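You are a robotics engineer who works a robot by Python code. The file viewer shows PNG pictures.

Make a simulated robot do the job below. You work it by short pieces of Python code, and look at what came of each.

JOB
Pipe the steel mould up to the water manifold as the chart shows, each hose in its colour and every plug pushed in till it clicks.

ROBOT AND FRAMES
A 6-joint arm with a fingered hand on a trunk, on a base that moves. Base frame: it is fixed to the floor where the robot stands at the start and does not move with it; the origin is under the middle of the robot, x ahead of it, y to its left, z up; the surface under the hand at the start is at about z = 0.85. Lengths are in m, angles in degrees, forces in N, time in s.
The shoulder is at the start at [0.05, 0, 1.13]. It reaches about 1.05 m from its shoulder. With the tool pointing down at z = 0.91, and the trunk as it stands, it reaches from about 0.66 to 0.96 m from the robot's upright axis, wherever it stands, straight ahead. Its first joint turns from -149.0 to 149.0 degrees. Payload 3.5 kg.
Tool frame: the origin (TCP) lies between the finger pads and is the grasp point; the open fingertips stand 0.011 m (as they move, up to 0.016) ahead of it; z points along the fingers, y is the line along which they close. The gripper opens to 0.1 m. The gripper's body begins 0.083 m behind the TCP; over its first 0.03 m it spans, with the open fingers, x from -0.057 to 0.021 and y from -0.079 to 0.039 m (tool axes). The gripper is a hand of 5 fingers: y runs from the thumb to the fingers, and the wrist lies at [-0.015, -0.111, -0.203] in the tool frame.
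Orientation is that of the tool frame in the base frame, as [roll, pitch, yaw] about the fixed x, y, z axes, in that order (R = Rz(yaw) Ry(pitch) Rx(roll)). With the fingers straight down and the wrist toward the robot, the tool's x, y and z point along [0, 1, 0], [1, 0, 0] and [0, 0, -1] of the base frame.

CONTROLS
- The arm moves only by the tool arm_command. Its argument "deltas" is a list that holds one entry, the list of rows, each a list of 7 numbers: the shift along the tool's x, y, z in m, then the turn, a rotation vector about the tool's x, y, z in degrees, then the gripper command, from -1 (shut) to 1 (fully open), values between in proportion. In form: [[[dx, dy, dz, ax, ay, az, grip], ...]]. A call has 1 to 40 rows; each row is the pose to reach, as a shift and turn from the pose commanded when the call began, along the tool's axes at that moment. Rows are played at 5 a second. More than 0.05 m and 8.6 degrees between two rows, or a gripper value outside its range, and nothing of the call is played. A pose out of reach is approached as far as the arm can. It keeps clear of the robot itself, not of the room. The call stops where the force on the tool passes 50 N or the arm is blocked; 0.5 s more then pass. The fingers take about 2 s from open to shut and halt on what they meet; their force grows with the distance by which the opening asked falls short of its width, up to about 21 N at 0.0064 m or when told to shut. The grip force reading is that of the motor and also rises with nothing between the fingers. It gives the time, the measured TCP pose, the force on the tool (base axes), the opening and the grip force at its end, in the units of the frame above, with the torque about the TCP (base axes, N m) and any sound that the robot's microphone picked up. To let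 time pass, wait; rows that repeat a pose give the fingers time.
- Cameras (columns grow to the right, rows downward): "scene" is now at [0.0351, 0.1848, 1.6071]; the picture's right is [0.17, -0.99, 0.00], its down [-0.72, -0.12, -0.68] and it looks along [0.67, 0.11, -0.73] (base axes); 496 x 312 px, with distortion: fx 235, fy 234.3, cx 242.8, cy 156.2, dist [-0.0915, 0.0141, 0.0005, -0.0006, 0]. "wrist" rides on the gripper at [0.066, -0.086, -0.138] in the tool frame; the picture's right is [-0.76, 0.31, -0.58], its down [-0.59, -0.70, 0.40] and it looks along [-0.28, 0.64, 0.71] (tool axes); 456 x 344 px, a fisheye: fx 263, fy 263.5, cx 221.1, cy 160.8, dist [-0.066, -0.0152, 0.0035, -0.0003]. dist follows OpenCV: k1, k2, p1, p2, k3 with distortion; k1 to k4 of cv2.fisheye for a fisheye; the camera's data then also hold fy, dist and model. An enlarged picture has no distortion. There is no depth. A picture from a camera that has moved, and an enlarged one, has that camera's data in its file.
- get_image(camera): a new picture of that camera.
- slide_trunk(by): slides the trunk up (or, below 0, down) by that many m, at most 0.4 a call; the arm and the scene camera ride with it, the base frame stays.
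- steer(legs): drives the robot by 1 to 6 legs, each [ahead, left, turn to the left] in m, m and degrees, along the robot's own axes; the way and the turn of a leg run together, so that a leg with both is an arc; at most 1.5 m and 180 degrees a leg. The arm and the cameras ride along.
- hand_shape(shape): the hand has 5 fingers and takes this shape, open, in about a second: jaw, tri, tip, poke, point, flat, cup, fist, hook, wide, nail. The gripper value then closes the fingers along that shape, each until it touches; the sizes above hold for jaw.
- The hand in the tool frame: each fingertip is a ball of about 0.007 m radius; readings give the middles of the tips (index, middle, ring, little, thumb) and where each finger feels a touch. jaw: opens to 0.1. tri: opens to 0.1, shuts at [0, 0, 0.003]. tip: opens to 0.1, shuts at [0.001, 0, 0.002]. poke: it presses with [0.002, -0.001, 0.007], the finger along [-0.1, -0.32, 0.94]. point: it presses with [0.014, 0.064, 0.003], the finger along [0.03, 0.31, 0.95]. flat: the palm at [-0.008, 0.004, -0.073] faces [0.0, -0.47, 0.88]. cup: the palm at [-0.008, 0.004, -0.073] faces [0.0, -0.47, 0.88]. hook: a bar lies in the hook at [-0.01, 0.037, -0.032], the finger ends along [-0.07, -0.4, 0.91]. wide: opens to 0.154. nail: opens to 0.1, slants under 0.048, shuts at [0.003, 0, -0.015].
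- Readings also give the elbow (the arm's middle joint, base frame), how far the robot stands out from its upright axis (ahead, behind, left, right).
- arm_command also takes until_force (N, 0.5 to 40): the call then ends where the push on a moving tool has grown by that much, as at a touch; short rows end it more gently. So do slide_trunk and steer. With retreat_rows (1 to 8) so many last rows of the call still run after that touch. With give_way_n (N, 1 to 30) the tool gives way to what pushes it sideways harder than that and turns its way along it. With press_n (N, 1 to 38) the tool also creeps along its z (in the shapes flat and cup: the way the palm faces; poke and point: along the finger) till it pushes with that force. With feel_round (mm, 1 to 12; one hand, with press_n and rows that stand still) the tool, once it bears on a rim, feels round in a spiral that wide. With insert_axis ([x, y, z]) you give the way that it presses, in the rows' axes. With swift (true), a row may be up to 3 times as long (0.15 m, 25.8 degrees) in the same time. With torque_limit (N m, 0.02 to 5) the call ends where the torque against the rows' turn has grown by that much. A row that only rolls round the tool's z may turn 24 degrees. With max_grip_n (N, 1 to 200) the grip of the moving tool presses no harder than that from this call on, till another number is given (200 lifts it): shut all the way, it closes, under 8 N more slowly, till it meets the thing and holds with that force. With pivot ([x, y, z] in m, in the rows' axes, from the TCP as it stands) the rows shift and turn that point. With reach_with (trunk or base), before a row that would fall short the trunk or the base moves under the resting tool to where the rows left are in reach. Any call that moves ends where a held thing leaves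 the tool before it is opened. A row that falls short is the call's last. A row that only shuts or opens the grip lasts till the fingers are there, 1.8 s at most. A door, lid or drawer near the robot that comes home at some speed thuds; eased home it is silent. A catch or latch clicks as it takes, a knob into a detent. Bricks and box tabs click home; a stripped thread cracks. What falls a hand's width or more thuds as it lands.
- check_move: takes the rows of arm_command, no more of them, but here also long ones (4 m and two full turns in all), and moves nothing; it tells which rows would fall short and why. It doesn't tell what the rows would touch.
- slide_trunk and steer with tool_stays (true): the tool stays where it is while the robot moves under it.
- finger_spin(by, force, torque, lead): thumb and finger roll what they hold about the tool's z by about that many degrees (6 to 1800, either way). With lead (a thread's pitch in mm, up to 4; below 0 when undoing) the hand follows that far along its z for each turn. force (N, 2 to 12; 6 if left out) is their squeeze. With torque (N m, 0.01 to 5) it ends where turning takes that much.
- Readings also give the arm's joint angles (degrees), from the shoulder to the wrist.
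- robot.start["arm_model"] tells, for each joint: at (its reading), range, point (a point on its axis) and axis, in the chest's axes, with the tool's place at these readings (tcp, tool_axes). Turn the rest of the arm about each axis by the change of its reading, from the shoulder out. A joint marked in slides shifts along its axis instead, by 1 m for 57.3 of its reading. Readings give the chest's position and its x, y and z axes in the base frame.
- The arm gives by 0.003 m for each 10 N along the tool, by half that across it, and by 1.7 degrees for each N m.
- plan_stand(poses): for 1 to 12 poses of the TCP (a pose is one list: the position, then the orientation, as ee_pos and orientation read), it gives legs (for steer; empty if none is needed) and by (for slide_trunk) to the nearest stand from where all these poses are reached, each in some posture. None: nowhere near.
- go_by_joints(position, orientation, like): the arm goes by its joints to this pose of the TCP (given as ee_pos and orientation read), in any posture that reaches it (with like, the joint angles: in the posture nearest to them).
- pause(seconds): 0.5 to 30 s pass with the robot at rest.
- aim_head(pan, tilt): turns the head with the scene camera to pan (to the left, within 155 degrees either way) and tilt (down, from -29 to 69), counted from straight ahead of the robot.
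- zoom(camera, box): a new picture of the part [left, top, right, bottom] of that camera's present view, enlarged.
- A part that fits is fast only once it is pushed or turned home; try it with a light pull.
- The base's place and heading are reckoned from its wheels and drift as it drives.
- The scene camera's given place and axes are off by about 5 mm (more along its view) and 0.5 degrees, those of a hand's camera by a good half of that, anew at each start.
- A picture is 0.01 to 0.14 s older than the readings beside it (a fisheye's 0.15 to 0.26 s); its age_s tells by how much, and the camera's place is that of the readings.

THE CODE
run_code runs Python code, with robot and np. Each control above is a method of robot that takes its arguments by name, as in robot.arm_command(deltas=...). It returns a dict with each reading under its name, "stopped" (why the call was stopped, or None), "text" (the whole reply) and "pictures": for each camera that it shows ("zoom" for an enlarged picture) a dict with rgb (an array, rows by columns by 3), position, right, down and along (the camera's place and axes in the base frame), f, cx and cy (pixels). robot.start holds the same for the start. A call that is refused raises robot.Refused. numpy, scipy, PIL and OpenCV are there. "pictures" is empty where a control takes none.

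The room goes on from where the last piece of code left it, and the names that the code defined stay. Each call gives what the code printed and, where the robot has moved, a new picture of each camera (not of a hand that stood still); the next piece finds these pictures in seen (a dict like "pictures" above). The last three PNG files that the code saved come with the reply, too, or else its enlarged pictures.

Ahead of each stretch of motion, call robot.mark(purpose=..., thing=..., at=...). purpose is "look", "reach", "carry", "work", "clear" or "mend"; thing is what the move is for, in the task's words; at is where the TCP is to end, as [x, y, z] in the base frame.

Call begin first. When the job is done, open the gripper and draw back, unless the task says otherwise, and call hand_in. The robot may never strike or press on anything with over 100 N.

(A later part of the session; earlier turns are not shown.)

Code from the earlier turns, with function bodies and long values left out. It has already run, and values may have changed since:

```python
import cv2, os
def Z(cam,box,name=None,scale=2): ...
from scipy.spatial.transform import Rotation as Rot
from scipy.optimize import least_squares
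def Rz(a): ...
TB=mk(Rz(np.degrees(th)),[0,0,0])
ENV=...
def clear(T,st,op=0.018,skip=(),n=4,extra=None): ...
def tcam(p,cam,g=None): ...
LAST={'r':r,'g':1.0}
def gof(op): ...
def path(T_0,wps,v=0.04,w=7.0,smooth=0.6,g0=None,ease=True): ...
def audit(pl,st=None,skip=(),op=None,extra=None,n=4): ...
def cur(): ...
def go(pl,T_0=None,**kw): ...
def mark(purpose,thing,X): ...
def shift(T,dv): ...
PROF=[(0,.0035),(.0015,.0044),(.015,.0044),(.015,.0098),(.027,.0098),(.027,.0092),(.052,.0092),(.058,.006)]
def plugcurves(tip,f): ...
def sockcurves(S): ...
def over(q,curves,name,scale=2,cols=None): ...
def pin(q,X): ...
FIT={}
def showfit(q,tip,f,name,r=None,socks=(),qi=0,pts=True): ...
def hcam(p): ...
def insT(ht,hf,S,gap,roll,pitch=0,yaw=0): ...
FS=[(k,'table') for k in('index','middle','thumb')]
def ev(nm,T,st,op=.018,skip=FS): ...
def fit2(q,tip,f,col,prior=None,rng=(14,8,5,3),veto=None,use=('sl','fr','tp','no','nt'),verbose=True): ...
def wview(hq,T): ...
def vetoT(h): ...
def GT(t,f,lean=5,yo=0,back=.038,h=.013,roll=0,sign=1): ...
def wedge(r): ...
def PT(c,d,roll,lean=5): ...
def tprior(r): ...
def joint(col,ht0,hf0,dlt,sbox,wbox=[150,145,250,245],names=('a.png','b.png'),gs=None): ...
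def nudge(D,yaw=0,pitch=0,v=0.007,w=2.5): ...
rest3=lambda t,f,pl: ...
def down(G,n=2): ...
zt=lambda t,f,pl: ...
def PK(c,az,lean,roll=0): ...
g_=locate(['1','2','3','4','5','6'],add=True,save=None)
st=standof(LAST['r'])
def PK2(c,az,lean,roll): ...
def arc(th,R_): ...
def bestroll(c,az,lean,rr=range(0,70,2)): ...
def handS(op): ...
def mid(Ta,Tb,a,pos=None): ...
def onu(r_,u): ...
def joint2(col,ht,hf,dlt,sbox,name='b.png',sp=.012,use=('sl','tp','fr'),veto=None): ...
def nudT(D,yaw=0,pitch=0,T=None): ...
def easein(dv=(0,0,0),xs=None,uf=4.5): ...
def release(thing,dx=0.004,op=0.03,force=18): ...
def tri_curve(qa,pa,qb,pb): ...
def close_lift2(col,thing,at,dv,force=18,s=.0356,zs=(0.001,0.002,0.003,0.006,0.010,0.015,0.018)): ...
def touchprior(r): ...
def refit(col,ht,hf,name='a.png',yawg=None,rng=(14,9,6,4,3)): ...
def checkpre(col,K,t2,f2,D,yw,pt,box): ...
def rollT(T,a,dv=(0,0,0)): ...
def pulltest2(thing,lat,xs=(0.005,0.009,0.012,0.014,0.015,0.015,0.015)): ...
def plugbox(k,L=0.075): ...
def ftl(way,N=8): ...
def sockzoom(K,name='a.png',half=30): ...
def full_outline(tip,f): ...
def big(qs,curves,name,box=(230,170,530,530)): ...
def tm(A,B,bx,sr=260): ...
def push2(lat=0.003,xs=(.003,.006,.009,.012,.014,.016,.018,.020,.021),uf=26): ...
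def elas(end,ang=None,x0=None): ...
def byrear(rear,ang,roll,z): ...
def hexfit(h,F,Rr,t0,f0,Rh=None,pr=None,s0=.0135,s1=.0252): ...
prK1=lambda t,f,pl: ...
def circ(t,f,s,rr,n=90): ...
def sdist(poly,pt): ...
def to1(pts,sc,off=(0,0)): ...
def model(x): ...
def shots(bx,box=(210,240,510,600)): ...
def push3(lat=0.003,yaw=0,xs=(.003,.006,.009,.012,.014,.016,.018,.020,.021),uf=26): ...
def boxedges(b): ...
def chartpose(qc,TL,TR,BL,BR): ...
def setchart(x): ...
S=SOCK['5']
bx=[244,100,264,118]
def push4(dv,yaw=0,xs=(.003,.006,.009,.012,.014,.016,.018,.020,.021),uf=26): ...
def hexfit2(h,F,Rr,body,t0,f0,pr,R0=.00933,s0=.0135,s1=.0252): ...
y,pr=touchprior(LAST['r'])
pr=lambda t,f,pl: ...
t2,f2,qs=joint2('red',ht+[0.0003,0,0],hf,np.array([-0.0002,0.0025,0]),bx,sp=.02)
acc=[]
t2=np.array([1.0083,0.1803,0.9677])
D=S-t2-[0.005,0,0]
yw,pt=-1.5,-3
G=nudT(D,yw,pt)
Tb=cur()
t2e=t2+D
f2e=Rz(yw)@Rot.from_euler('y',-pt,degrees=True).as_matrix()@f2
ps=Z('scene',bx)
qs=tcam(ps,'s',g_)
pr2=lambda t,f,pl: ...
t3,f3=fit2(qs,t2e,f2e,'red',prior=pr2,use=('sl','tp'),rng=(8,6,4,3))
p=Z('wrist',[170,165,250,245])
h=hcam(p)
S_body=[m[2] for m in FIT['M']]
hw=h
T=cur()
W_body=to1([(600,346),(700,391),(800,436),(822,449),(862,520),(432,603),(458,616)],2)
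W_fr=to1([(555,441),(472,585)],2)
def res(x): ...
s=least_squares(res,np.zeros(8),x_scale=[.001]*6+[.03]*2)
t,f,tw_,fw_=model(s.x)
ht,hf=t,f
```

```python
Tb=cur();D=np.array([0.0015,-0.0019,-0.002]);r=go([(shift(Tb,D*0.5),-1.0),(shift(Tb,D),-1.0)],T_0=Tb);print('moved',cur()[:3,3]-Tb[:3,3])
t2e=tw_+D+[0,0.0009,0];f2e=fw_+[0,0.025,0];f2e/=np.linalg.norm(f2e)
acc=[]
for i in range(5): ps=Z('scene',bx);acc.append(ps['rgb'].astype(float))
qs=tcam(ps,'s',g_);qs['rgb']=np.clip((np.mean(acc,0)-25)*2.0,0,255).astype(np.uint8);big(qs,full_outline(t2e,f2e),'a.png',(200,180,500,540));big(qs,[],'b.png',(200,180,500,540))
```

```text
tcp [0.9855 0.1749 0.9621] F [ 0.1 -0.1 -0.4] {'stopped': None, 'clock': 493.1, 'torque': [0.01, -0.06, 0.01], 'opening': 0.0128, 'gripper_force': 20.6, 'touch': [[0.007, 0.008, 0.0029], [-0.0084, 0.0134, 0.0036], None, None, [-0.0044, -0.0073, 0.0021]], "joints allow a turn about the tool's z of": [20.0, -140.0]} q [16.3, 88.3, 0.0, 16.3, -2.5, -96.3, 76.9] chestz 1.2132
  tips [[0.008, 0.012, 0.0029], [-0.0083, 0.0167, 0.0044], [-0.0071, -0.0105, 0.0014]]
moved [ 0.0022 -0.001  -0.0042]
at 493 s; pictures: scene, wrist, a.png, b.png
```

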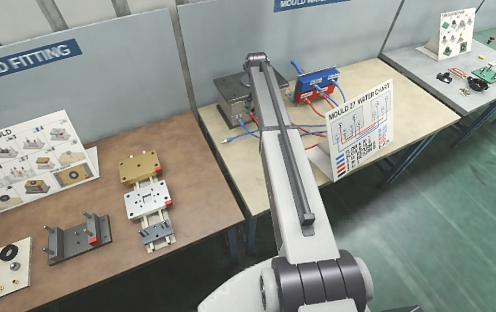

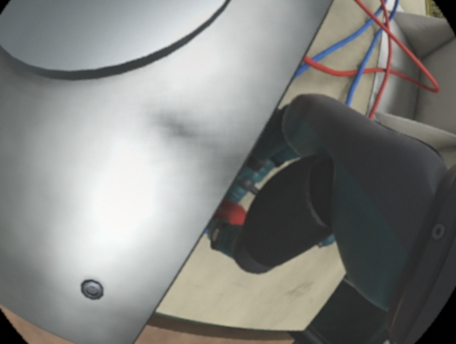

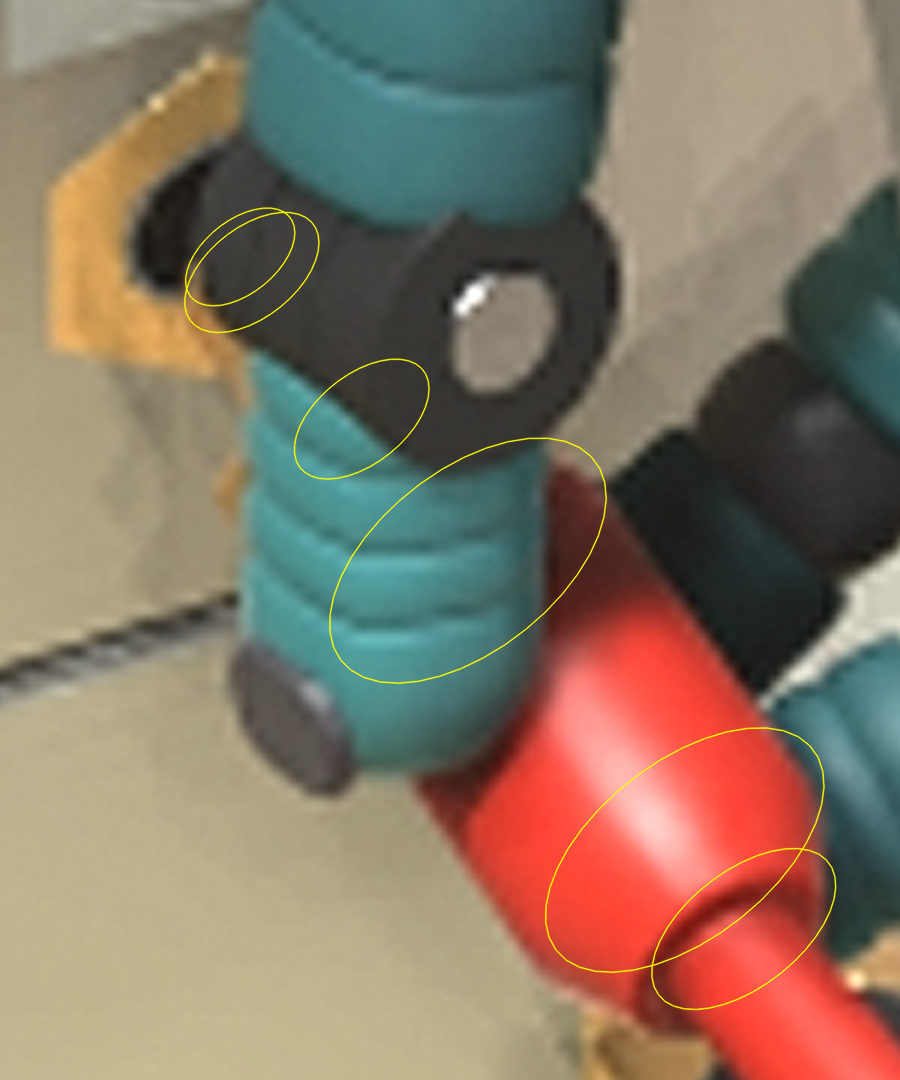

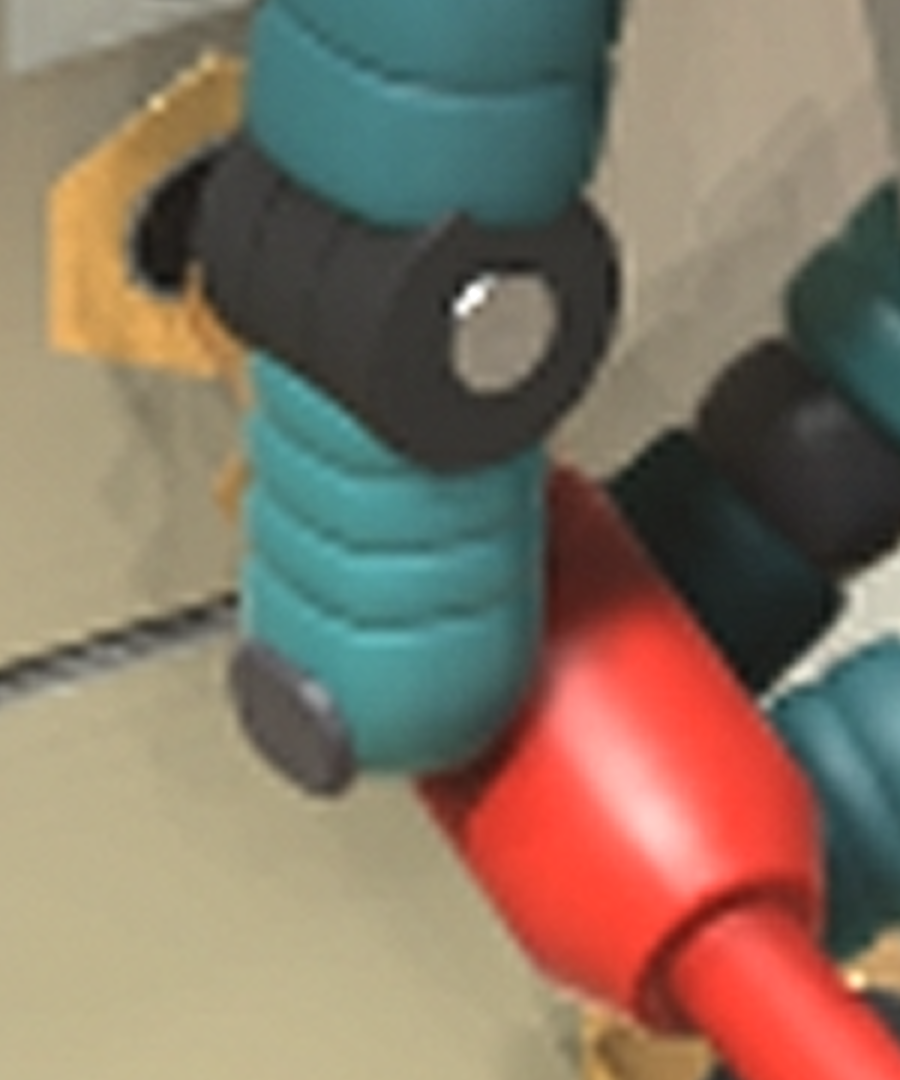

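```python
psb=Z('scene',bx);mark('work','push red plug into port 5',cur()[:3,3]+[0.01,0,0])
r=easein(dv=(0,0,0.0005),xs=np.arange(0.0015,0.0136,0.0015),uf=5)
ps=Z('scene',bx,'b.png');qs=tcam(ps,'s',g_)
A_=cv2.resize(psb['rgb'],None,fx=6,fy=6,interpolation=cv2.INTER_CUBIC);B_=cv2.resize(ps['rgb'],None,fx=6,fy=6,interpolation=cv2.INTER_CUBIC)
print('knuckle',tm(A_,B_,(800,740,1220,1010),sr=200),'sleeve',tm(A_,B_,(1100,1350,1420,1570),sr=200))
qs['rgb']=np.clip((ps['rgb'].astype(float)-25)*2.0,0,255).astype(np.uint8);big(qs,[],'a.png',(200,180,500,540))
```

```text
tcp [0.9919 0.1742 0.9648] F [-2.3  1.   0.2] {'stopped': "stopped in row 7: the force on the tool changed by as much as was asked; the commanded pose now lies on the row's line, as far along as the tool got", 'clock': 495.0, 'torque': [-0.01, -0.03, 0.04], 'opening': 0.0144, 'gripper_force': 21.1, 'touch': [[0.0068, 0.0065, 0.0017], [-0.0105, 0.0132, 0.0037], None, None, [-0.0055, -0.0064, 0.002]], "joints allow a turn about the tool's z of": [20.0, -140.0], 'stopped in row 7': "the force on the tool changed by as much as was asked; the commanded pose now lies on the row's line, as far along as the tool got"} q [16.1, 88.3, 0.0, 16.7, -2.5, -96.4, 77.0] chestz 1.2133
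  tips [[0.008, 0.012, 0.0029], [-0.0086, 0.0167, 0.004], [-0.0081, -0.0112, 0.0018]]
  touch-tip mm [[-1.2, -5.5, -1.2], [-1.9, -3.5, -0.3], [2.6, 4.8, 0.2]]
moved [ 0.0064 -0.0007  0.0027]
knuckle ((-46, -96), 0.94) sleeve ((-35, -97), 0.98)
at 495 s; pictures: scene, wrist, b.png, a.png
```

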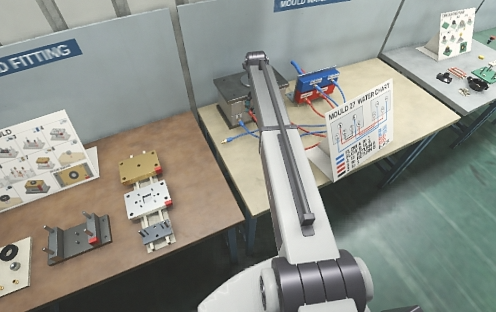

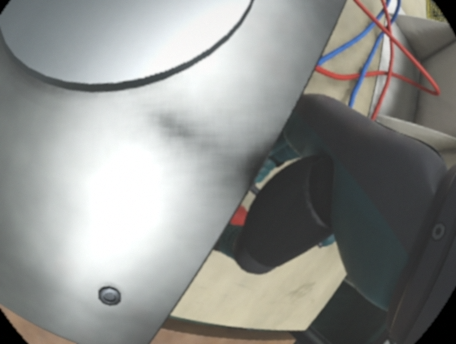

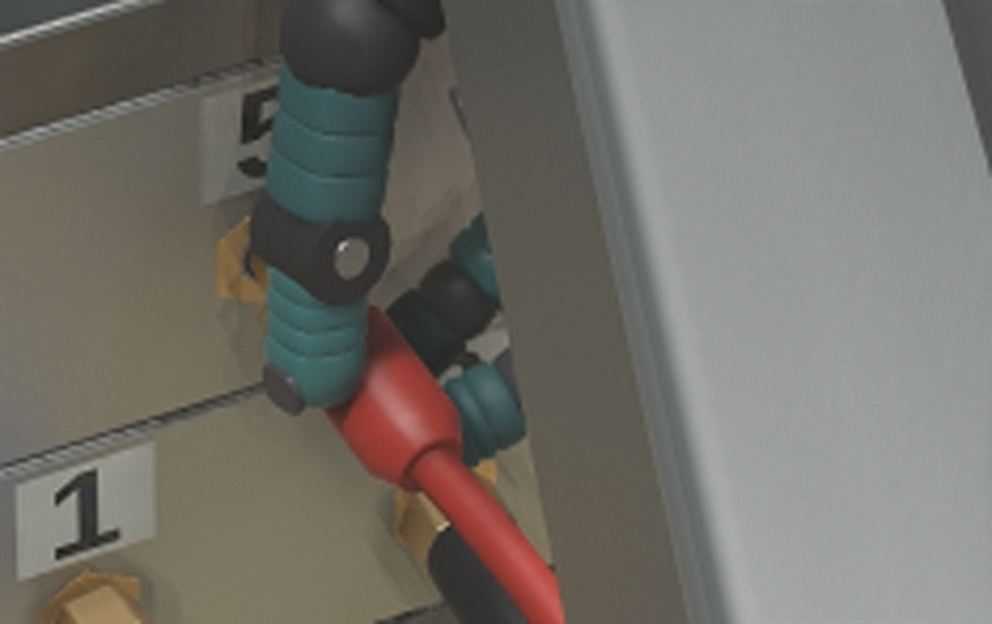

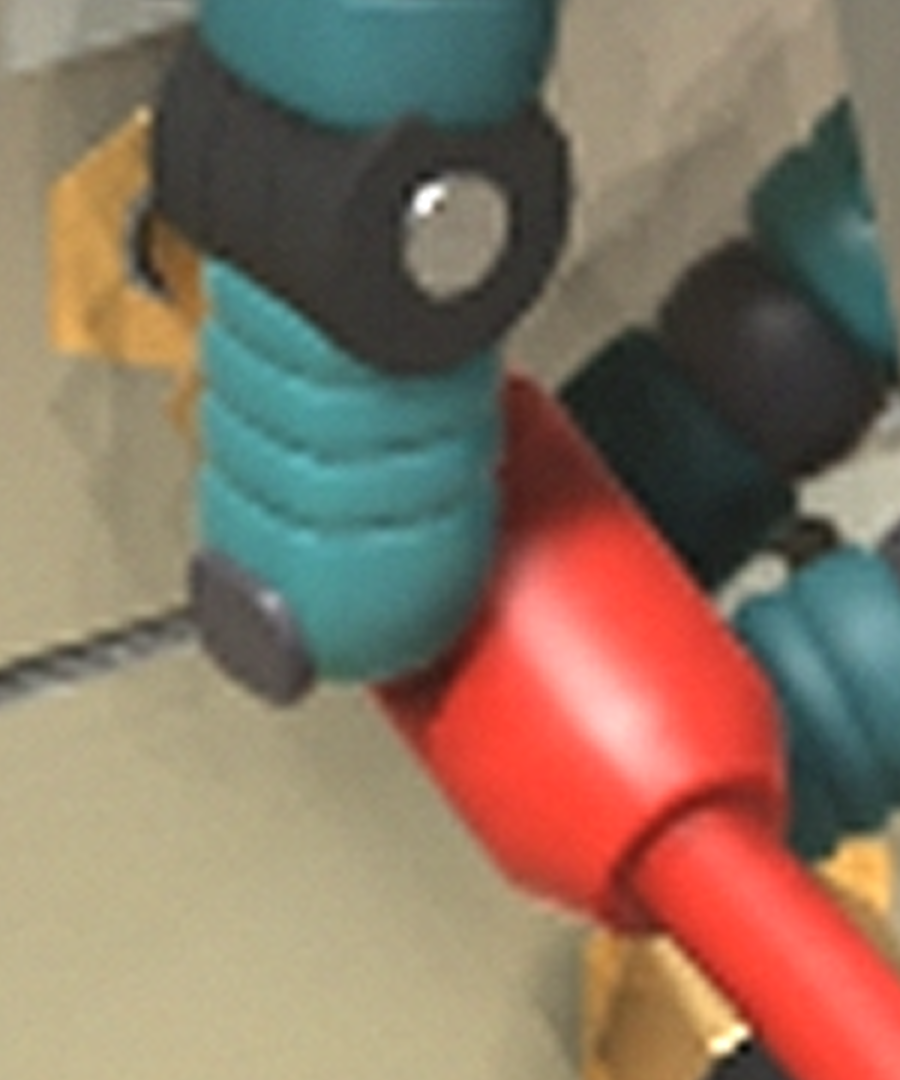

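```python
T=cur();pl=[(shift(T,np.array(d)*1e-3),-1.0) for d in [(1.5,1,0.7),(3,2,1.4),(4.5,3,2.1),(6,4,2.7),(7.5,4.5,3),(8.5,4.5,3)]]
r=go(pl,T_0=T,until_force=14);wedge(r);print('HEARD',r.get('heard'))
ps=Z('scene',bx);qs=tcam(ps,'s',g_)
prS=lambda t,f,pl:[((t-f*(t[0]-S[0]-.002)/f[0])-S+[0,.0003,0])[1]/.0003,((t-f*(t[0]-S[0]-.002)/f[0])-S)[2]/.0003,f[1]/.1,(f[2]-.04)/.04]
t3,f3=fit2(qs,S+[0.005,0,0],np.array([1.,0.03,0.04]),'red',prior=prS,use=('sl','tp'),rng=(14,10,6,4,3));print(t3-S);showfit(qs,t3,f3,'b.png',socks=['5'])
qs['rgb']=np.clip((ps['rgb'].astype(float)-25)*2.0,0,255).astype(np.uint8);big(qs,[],'a.png',(180,160,480,520))
```

```text
tcp [0.9971 0.1783 0.9665] F [-8.2 -1.7 -1.3] {'stopped': None, 'clock': 496.5, 'torque': [0.0, 0.0, -0.03], 'opening': 0.0144, 'gripper_force': 20.9, 'touch': [[0.0085, 0.009, 0.003], [-0.0106, 0.014, 0.0029], None, None, [-0.0061, -0.0062, 0.002]], "joints allow a turn about the tool's z of": [20.0, -140.0]} q [15.7, 88.6, 0.0, 17.0, -2.6, -96.8, 77.5] chestz 1.2143
  tips [[0.0083, 0.0133, 0.0031], [-0.0102, 0.0173, 0.0034], [-0.0066, -0.0115, 0.0009]]
  touch-tip mm [[0.2, -4.3, -0.1], [-0.4, -3.3, -0.5], [0.5, 5.3, 1.1]]
HEARD None
edges 39 rms 0.36 prior [0.  0.  0.1 0. ] tip [1.0267 0.1787 0.9652] dir [0.9991 0.0126 0.0406] ctr [0.9888 0.1782 0.9637]
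[ 0.0073 -0.0002  0.0002]
at 497 s; pictures: scene, wrist, b.png, a.png
```

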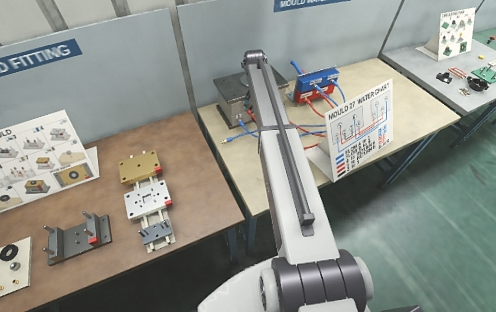

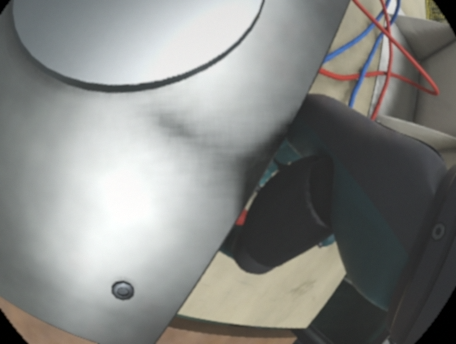

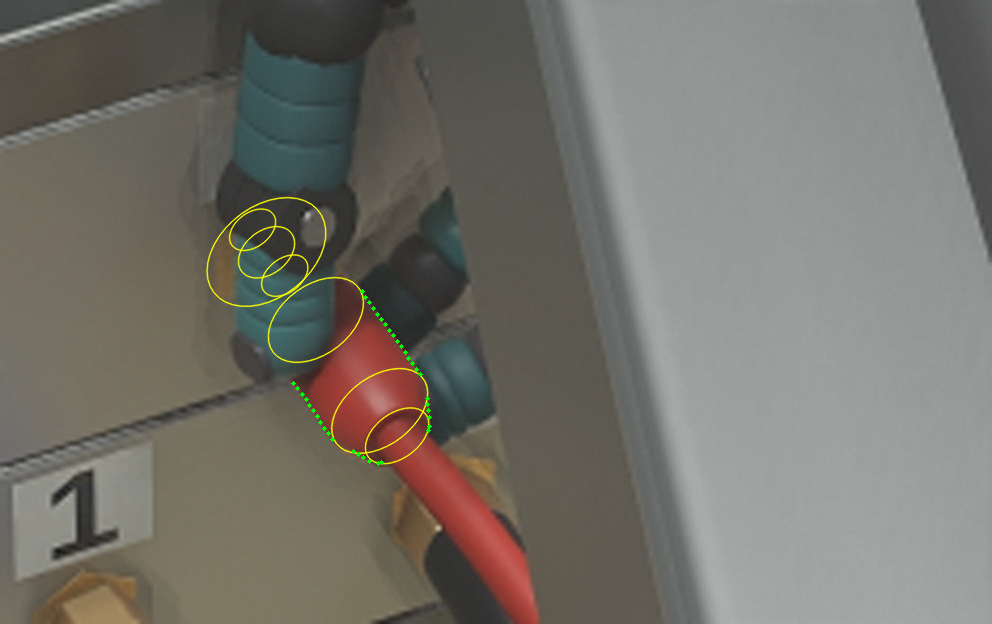

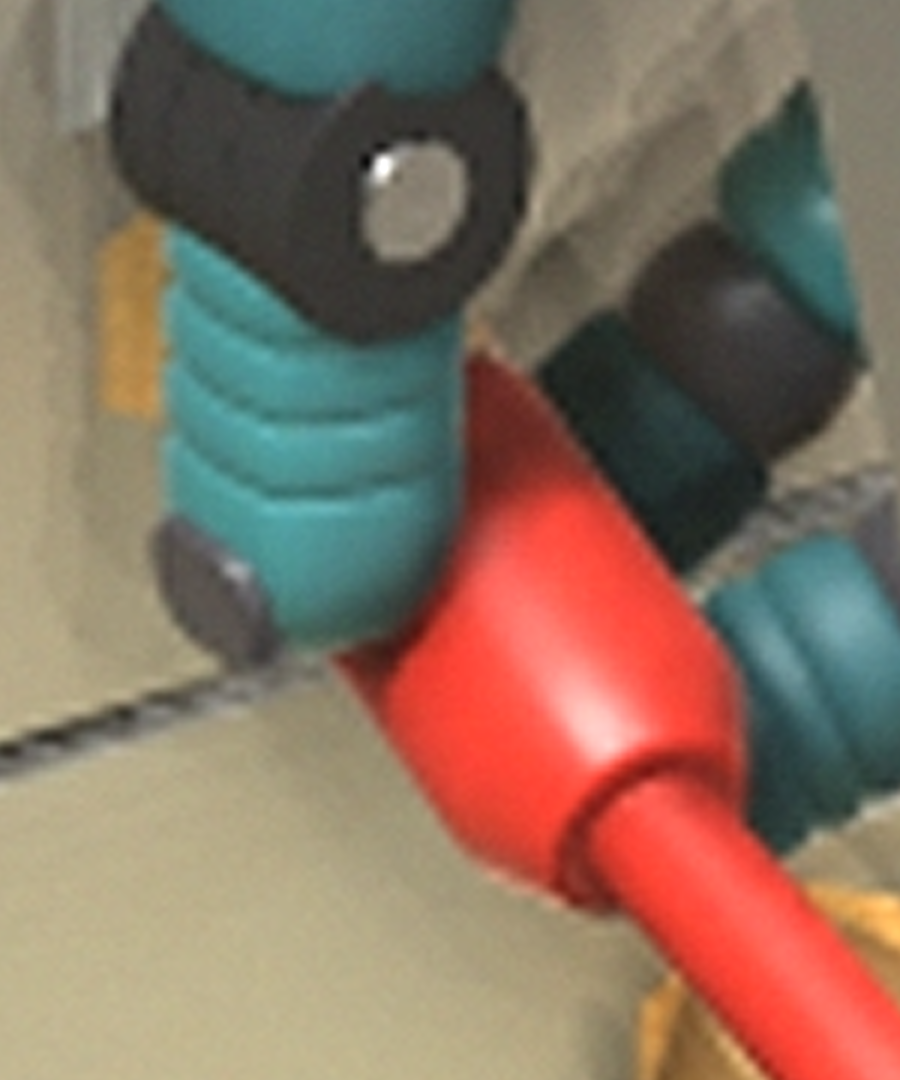

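```python
T=LAST['cmd'];g=gof(0.032);mark('mend','red plug in port 5',[0.985,0.176,0.966])
r=go([(shift(T,[-0.004,0,0]),-1.0),(shift(T,[-0.004,0,0]),g),(shift(T,[-0.004,0,0]),g)],T_0=T);wedge(r)
ps=Z('scene',bx);qs=tcam(ps,'s',g_)
t3,f3=fit2(qs,t3,f3,'red',prior=lambda t,f,pl:prS(t,f,pl)[:3]+[(t[0]-S[0]-.0065)/.001],use=('sl','tp'),rng=(14,10,6,4,3));print(t3-S);showfit(qs,t3,f3,'b.png',socks=['5'])
```

```text
tcp [0.9967 0.1767 0.9661] F [0.  0.3 1.1] {'stopped': None, 'clock': 498.4, 'mean force': [-0.06, -0.14, 0.02], 'torque': [0.0, 0.01, 0.0], 'opening': 0.0317, 'gripper_force': 0.1, "joints allow a turn about the tool's z of": [20.0, -140.0]} q [15.8, 88.6, 0.0, 16.9, -2.5, -96.7, 77.4] chestz 1.2137
  tips [[0.0088, 0.0232, 0.0046], [-0.0094, 0.0235, 0.0039], [0.0005, -0.0238, 0.0032]]
  touch-tip mm [None, None, None]
edges 44 rms 0.32 prior [ 0.6 -0.2 -0.1  0.1] tip [1.0261 0.1787 0.9651] dir [ 0.9996 -0.0078  0.0278] ctr [0.9881 0.179  0.964 ]
[ 0.0066 -0.0002  0.0001]
at 498 s; pictures: scene, wrist, b.png
```

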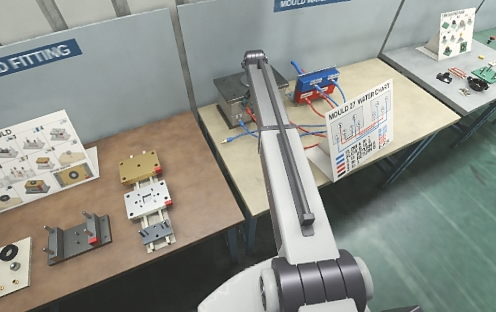

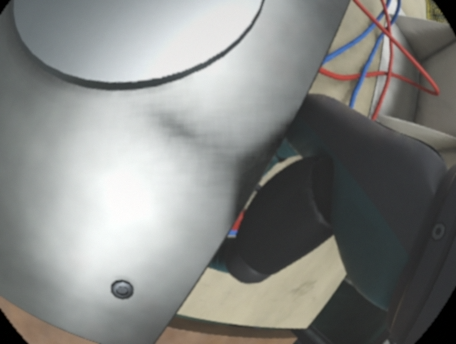

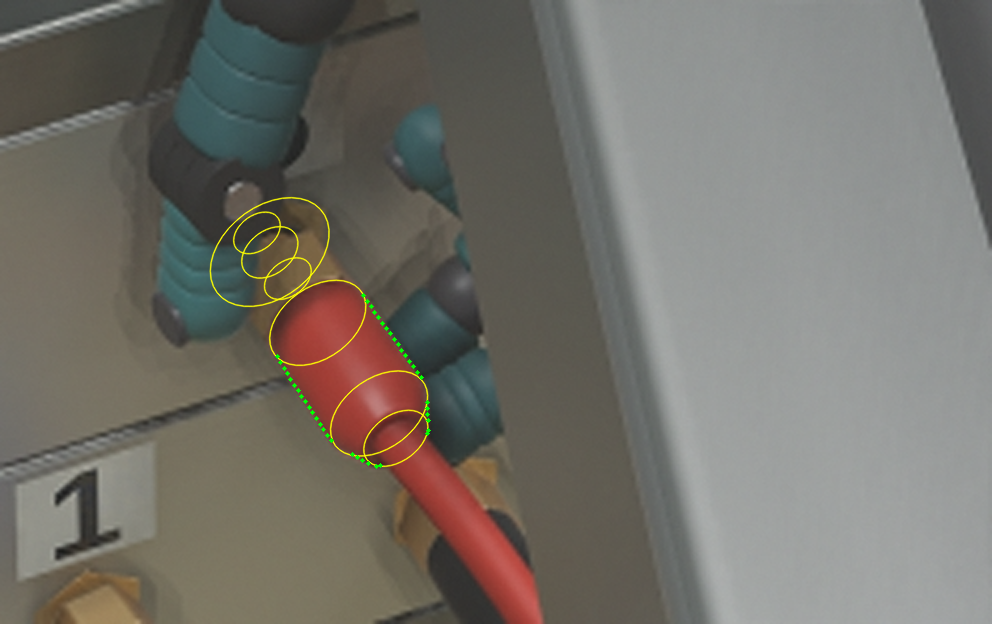

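```python
hfg=np.array([0.9975,0,0.07]);htg=np.array([0,0.0003,0.002])+hfg*0.0405
G=shift(insT(htg,hfg,t3+[0,0,-0.001],0,37),[0,-0.0025,0]);T=cur();print(G[:3,3]);pl=path(T,[(G,g,0.006)],w=4);audit(pl,skip=FS,n=3)
r=go(pl);wedge(r)
p=Z('wrist',[150,150,270,270]);q=wview(hcam(p),cur());over(q,plugcurves(t3-[0,0.0025,0],f3),'a.png');h=hcam(p)
Ti=np.linalg.inv(cur());t_,f_=fit2(h,(Ti@np.r_[t3-[0,0.0025,0],1])[:3],Ti[:3,:3]@f3,'red',veto=vetoT(h),use=('sl','tp','fr'),rng=(14,8,5,3),prior=lambda t,f,pl:list((f-Ti[:3,:3]@f3)/.01)+[((cur()@np.r_[t,1])[2]-t3[2])/.001]);showfit(h,t_,f_,'b.png',pts=True)
print('plug at x=0',t_-f_*t_[0]/f_[0])
Z('scene',bx,'c.png')
```

```text
[0.9855 0.1753 0.9658]
6 rows; clear [(0.0018, 0, ('thumb', 'mould')), (0.0025, 0, ('index', 'mould')), (0.0037, 0, ('palm', 'mould'))]
 qmin [ 16.  88.   0.  14.  -2. -96.  71.] qmax [ 17.  89.   0.  17.   1. -85.  77.] maxstep [0. 0. 0. 1. 1. 3. 2.]
tcp [0.985  0.1776 0.9661] F [ 1.  -0.6 -0.8] {'stopped': None, 'clock': 500.0, 'torque': [-0.02, 0.04, -0.01], 'opening': 0.0324, 'gripper_force': 0.0, "joints allow a turn about the tool's z of": [50.0, -130.0]} q [17.2, 88.4, 0.0, 13.9, 1.0, -85.4, 71.7] chestz 1.2137
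  tips [[0.0088, 0.0232, 0.0046], [-0.0094, 0.0235, 0.0039], [0.0005, -0.0238, 0.0032]]
  touch-tip mm [None, None, None]
edges 26 rms 0.5 prior [ 0.   0.1 -0.5 -0.6] tip [0.0411 0.0008 0.0044] dir [ 0.9992 -0.0101  0.038 ] ctr [0.0032 0.0012 0.0029]
plug at x=0 [0.     0.0012 0.0028]
at 500 s; pictures: scene, wrist, a.png, b.png, c.png
```

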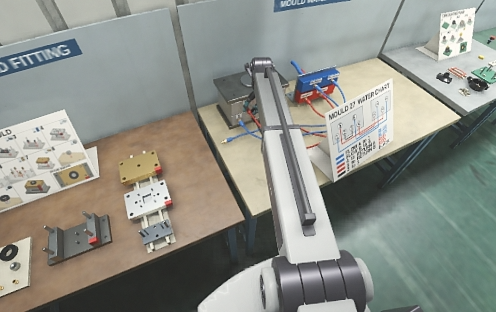

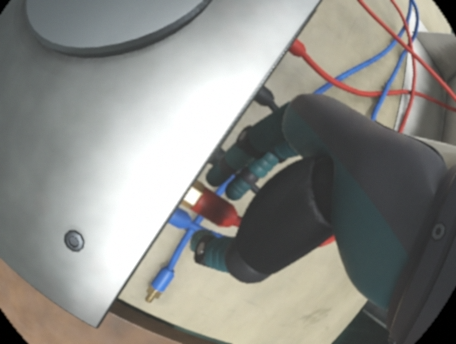

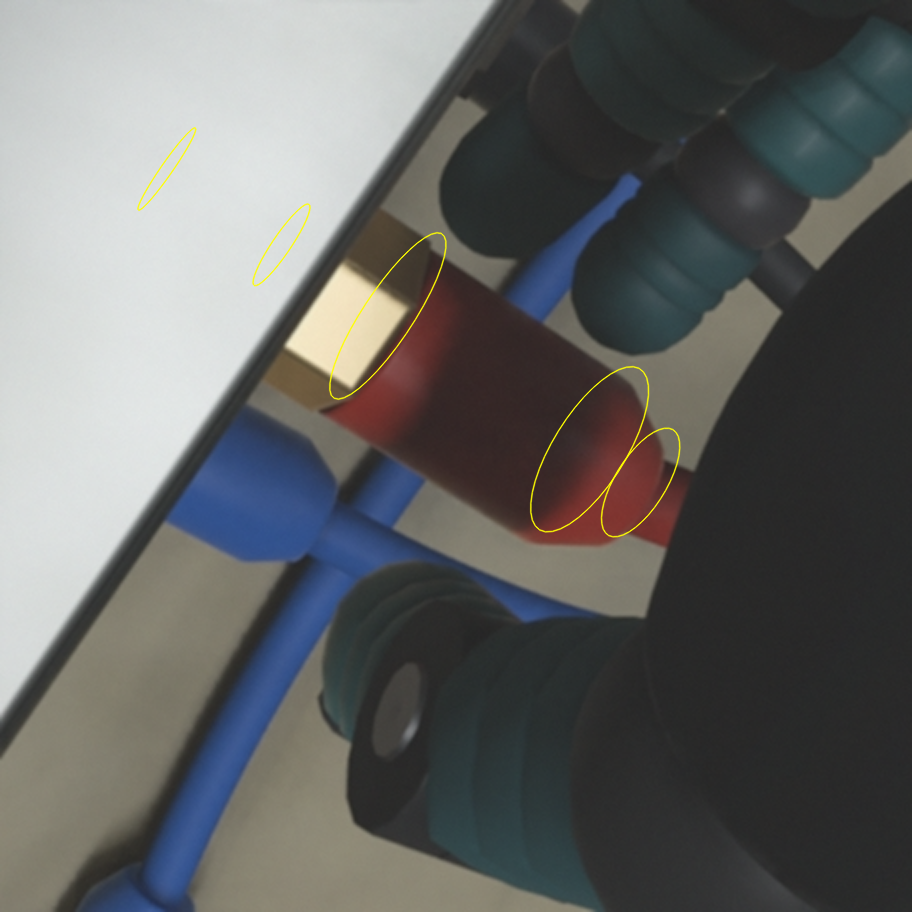

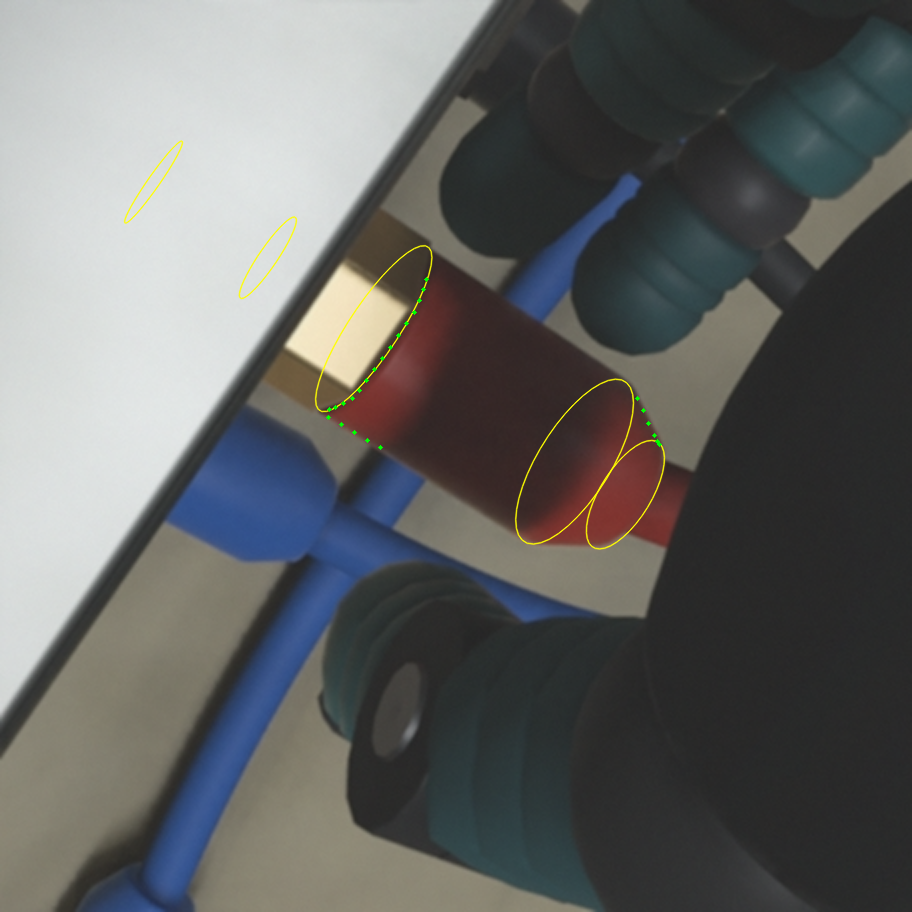

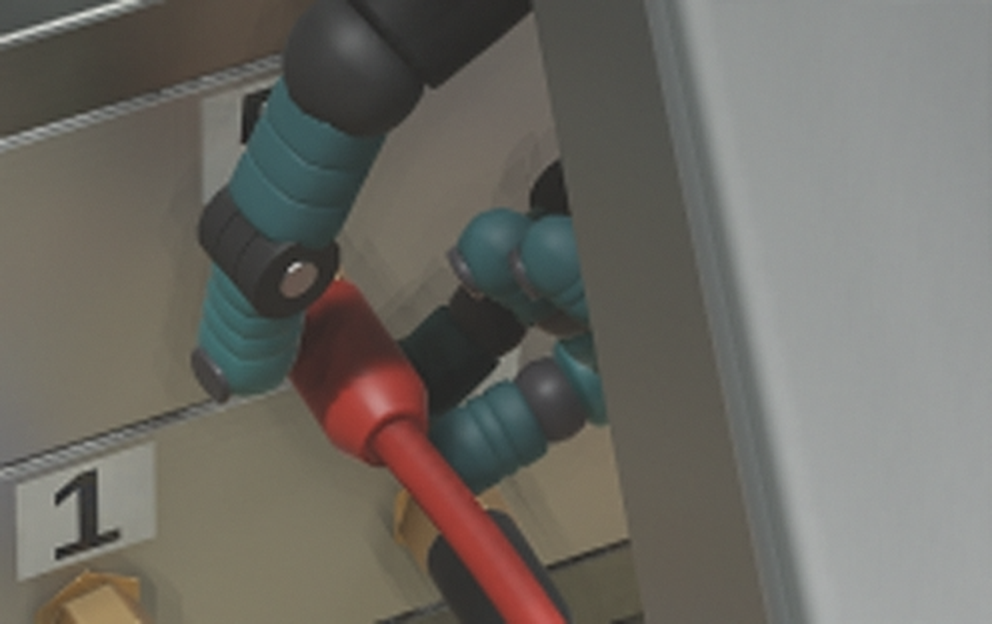

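```python
T=LAST['cmd'];G=shift(T,T[:3,1]*0.0008+T[:3,2]*0.0004+[0.0008,0,0])
r=go([(G,g)]+[(G,-1.0)]*3,T_0=T,max_grip_n=200);wedge(r)
mark('work','push red plug into port 5',G[:3,3]+[0.01,0,0])
r=push3(lat=0.0035,xs=(.003,.006,.009,.012,.014,.016,.0175,.0185))
Z('scene',bx,'a.png')
```

```text
tcp [0.9852 0.1766 0.9661] F [0.6 1.7 0.4] {'stopped': None, 'clock': 501.9, 'mean force': [-0.01, 0.01, 0.0], 'torque': [0.02, -0.01, 0.0], 'opening': 0.0152, 'gripper_force': 20.4, 'touch': [[0.0079, 0.009, 0.0024], [-0.0093, 0.0097, 0.0029], None, None, [0.0001, -0.0084, 0.0028]], "joints allow a turn about the tool's z of": [50.0, -130.0]} q [17.2, 88.3, 0.0, 14.0, 1.0, -85.3, 71.7] chestz 1.2137
  tips [[0.0075, 0.0147, 0.0028], [-0.0088, 0.014, 0.0028], [0.0006, -0.013, 0.0021]]
  touch-tip mm [[0.4, -5.7, -0.4], [-0.5, -4.3, 0.1], [-0.5, 4.6, 0.7]]
tcp [0.9981 0.1768 0.9661] F [-17.7  -1.3  -1. ] {'stopped': None, 'clock': 503.8, 'torque': [0.02, 0.15, -0.09], 'opening': 0.0139, 'gripper_force': 21.3, 'touch': [[0.0064, 0.01, 0.0027], [-0.0099, 0.0112, 0.0034], None, None, [-0.006, -0.007, 0.0029]], "joints allow a turn about the tool's z of": [40.0, -130.0], 'heard': 'snap'} q [16.7, 88.4, 0.0, 14.8, 0.7, -86.0, 72.4] chestz 1.2147
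  tips [[0.007, 0.0142, 0.0029], [-0.0087, 0.0153, 0.0034], [-0.0067, -0.013, 0.0022]]
  touch-tip mm [[-0.6, -4.2, -0.2], [-1.2, -4.1, 0.0], [0.7, 6.0, 0.7]]
HEARD snap
at 504 s; pictures: scene, wrist, a.png
```

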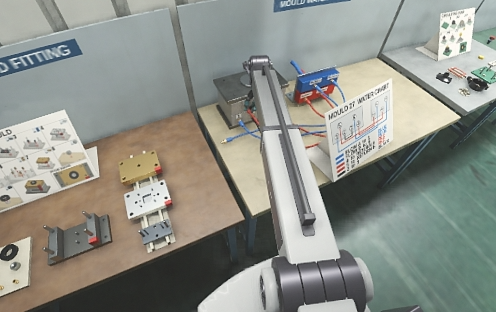

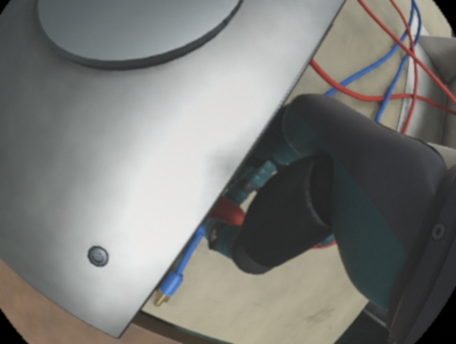

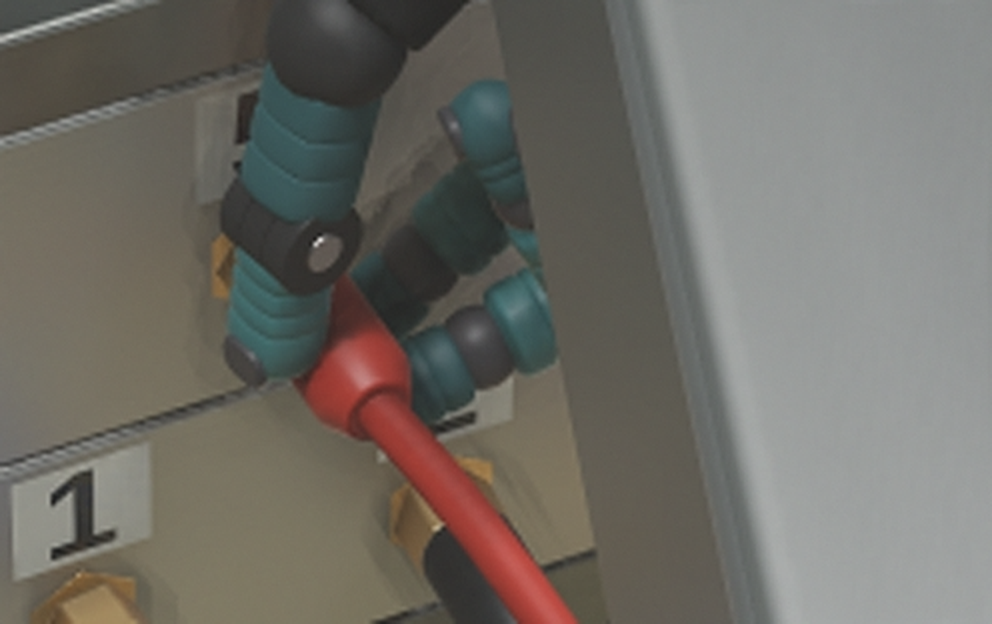

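```python
def pulltest3(thing,lat,target=8):
    F=(TB[:3,:3].T@np.array(LAST['r']['force']))[0];L=(target-F)/1.95*1e-3;print('pull',L)
    return pulltest2(thing,lat,xs=tuple(L*a for a in(.35,.62,.82,.94,1,1,1)))
r=pulltest3('red plug in port 5',0.003);print(r.get('heard'))
Z('scene',bx,'a.png')
pw=robot.get_image(camera='wrist')['pictures']['wrist'];pz=Z('wrist',[290,0,456,166],'b.png');pc=Z('scene',[200,70,420,210],'c.png')
```

```text
pull 0.01317518437887812
tcp [0.9936 0.177  0.9663] F [7.7 1.7 1.8] {'stopped': None, 'clock': 505.2, 'mean force': [7.31, 1.74, 1.99], 'torque': [0.01, -0.08, 0.04], 'opening': 0.0137, 'gripper_force': 20.7, 'touch': [[0.0087, 0.0099, 0.0035], [-0.0079, 0.0105, 0.0024], None, None, [-0.0028, -0.0075, 0.002]], "joints allow a turn about the tool's z of": [40.0, -130.0]} q [17.0, 88.4, 0.0, 14.4, 1.1, -85.3, 71.9] chestz 1.2137
  tips [[0.0074, 0.0137, 0.0037], [-0.0086, 0.0151, 0.0043], [-0.0032, -0.0124, 0.0022]]
PULL [7.4 1.4 2. ]
None
at 505 s; pictures: scene, wrist, a.png, b.png, c.png
```

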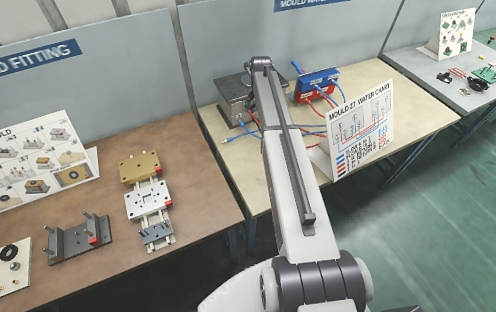

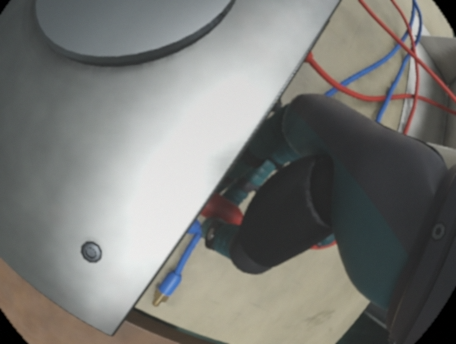

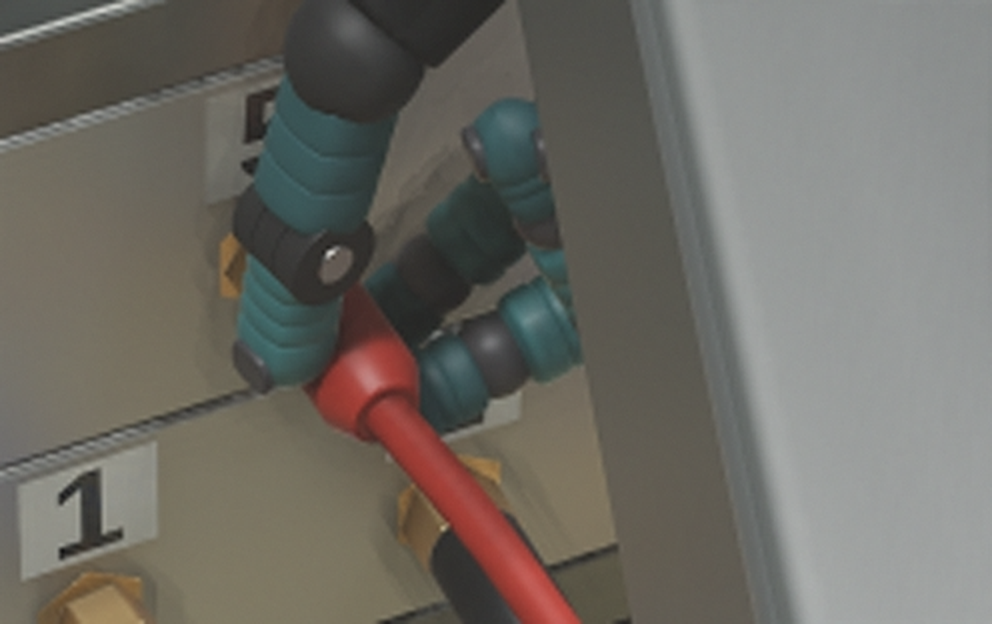

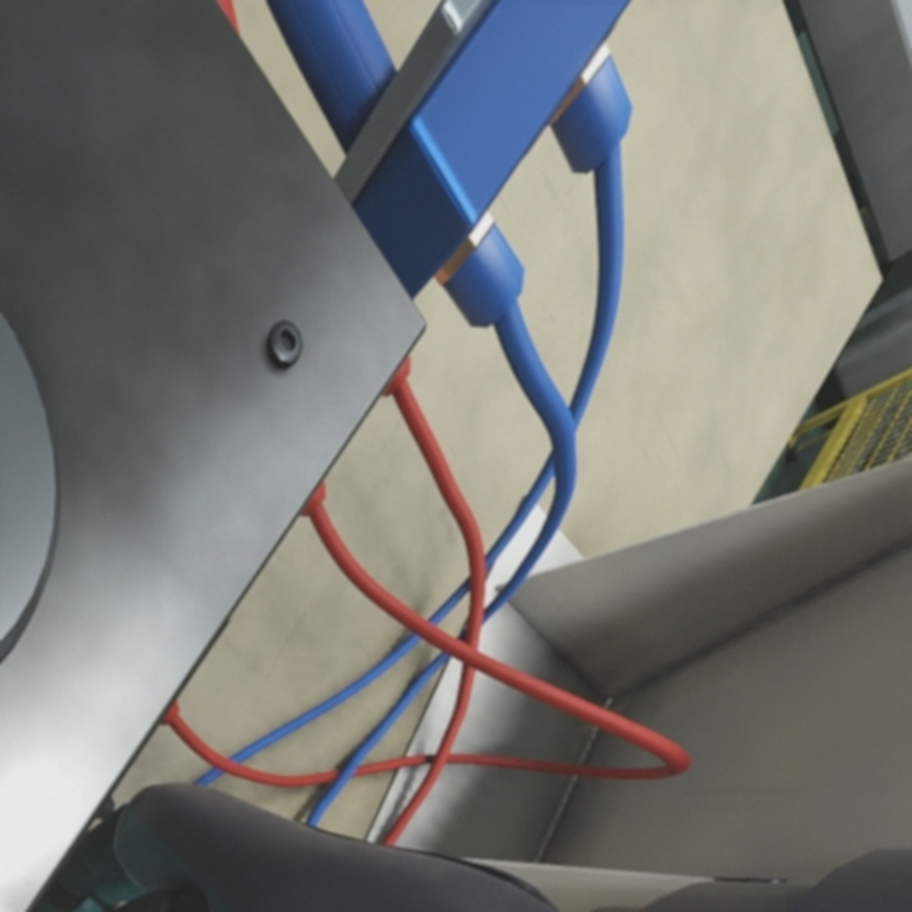

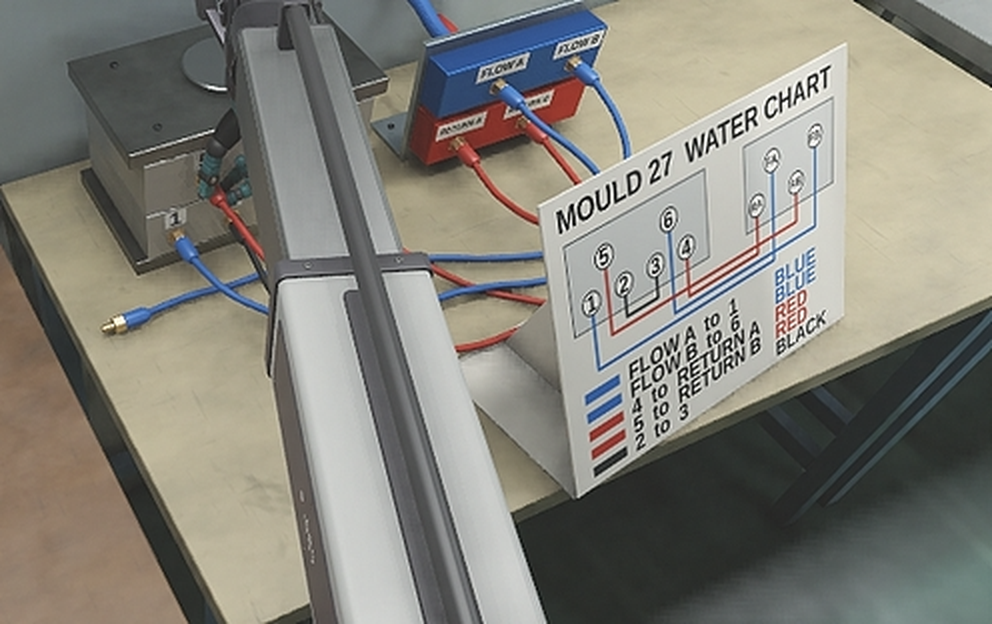

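```python
r=release('red plug in port 5',op=0.03,force=18);ENV['p5']=plugbox('5')
tB=np.array([0.9474,0.3278,0.86]);fB=tB-[0.9519,0.2707,0.86];fB/=np.linalg.norm(fB)
T=cur();g=gof(0.03);G=GT(tB,fB,lean=5,back=.036,h=.0097);H=shift(G,[-0.003,0.003,0.036]);ev('G',G,st,op=.03);ev('H',H,st,op=.03)
W1=shift(T,-T[:3,2]*0.03+[-0.014,0.008,0.004]);W2=PT([0.945,0.23,1.005],25,22);W3=PT([0.935,0.30,0.965],70,5)
pl=path(T,[(W1,g,0.015),(W2,g,0.028),(W3,g,0.03),(H,g,0.022)],w=7.5);audit(pl,skip=FS,n=10)
for i,(a,_) in enumerate(pl): print(i,a[:3,3].round(3),[c for c in clear(a,st,op=.03,n=40) if c[2] in('p5','mould','p1')][:2])
```

```text
tcp [0.9964 0.1763 0.966 ] F [ 0.8  0.3 -0.3] {'stopped': None, 'clock': 507.1, 'mean force': [-0.34, -0.17, -0.18], 'torque': [-0.01, 0.0, -0.01], 'opening': 0.03, 'gripper_force': 0.0, "joints allow a turn about the tool's z of": [40.0, -130.0]} q [16.9, 88.4, 0.0, 14.5, 1.0, -85.4, 72.0] chestz 1.2139
  tips [[0.009, 0.022, 0.004], [-0.0088, 0.022, 0.0044], [0.0001, -0.0232, 0.0031]]
    G [ 11.  75.   7.  23. -43. -30.] m 34.8 [(0.0135, 'little', 'p1'), (0.0264, 'middle', 'mould')]
    H [ 11.  78.   6.  22. -46. -28.] m 31.4 [(0.0306, 'middle', 'mould'), (0.0352, 'little', 'p1')]
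18 rows; clear [(-0.0006, 0, ('thumb', 'p5')), (0.0013, 3, ('middle', 'p5')), (0.0015, 3, ('index', 'p5')), (0.008, 0, ('index', 'mould')), (0.0137, 0, ('palm', 'mould')), (0.0147, 0, ('thumb', 'mould')), (0.0306, 17, ('middle', 'mould')), (0.0352, 17, ('little', 'p1')), (0.0355, 17, ('ring', 'mould')), (0.0373, 4, ('ring', 'p5'))]
 qmin [  7.  79.   0.   5.  -9. -87. -28.] qmax [ 18.  91.   0.  14.  21. -46.  72.] maxstep [ 2.  2.  0.  1.  7.  4. 12.]
0 [0.995 0.175 0.969] [(-0.0006, 'thumb', 'p5'), (0.0019, 'middle', 'p5')]
1 [0.989 0.172 0.978] [(0.0048, 'middle', 'p5'), (0.0055, 'index', 'p5')]
2 [0.982 0.17  0.989] [(0.0068, 'middle', 'p5'), (0.0073, 'index', 'p5')]
3 [0.974 0.179 0.996] [(0.0013, 'middle', 'p5'), (0.0015, 'index', 'p5')]
4 [0.965 0.195 0.999] [(0.0019, 'middle', 'p5'), (0.0034, 'index', 'p5')]
5 [0.956 0.211 1.002] [(0.0062, 'middle', 'p5'), (0.0092, 'index', 'p5')]
6 [0.948 0.227 1.003] [(0.016, 'middle', 'p5'), (0.0222, 'index', 'p5')]
7 [0.944 0.239 1.   ] [(0.0226, 'middle', 'p5'), (0.0315, 'index', 'p5')]
8 [0.942 0.25  0.994] [(0.028, 'middle', 'p5'), (0.0371, 'index', 'mould')]
9 [0.941 0.261 0.987] [(0.0352, 'middle', 'p5'), (0.0362, 'index', 'mould')]
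10 [0.939 0.272 0.981] [(0.0357, 'index', 'mould'), (0.0444, 'middle', 'p5')]
11 [0.938 0.282 0.975] [(0.0361, 'index', 'mould'), (0.0427, 'middle', 'mould')]
12 [0.936 0.293 0.968] [(0.0402, 'index', 'mould'), (0.0411, 'middle', 'mould')]
13 [0.937 0.298 0.956] [(0.0391, 'middle', 'mould'), (0.0446, 'index', 'mould')]
14 [0.94  0.298 0.937] [(0.0355, 'middle', 'mould'), (0.0453, 'index', 'mould')]
15 [0.944 0.296 0.917] [(0.0324, 'middle', 'mould'), (0.0416, 'ring', 'mould')]
16 [0.946 0.295 0.902] [(0.0309, 'middle', 'mould'), (0.037, 'ring', 'mould')]
17 [0.947 0.295 0.897] [(0.0306, 'middle', 'mould'), (0.0352, 'little', 'p1')]
at 507 s; pictures: scene, wrist
```

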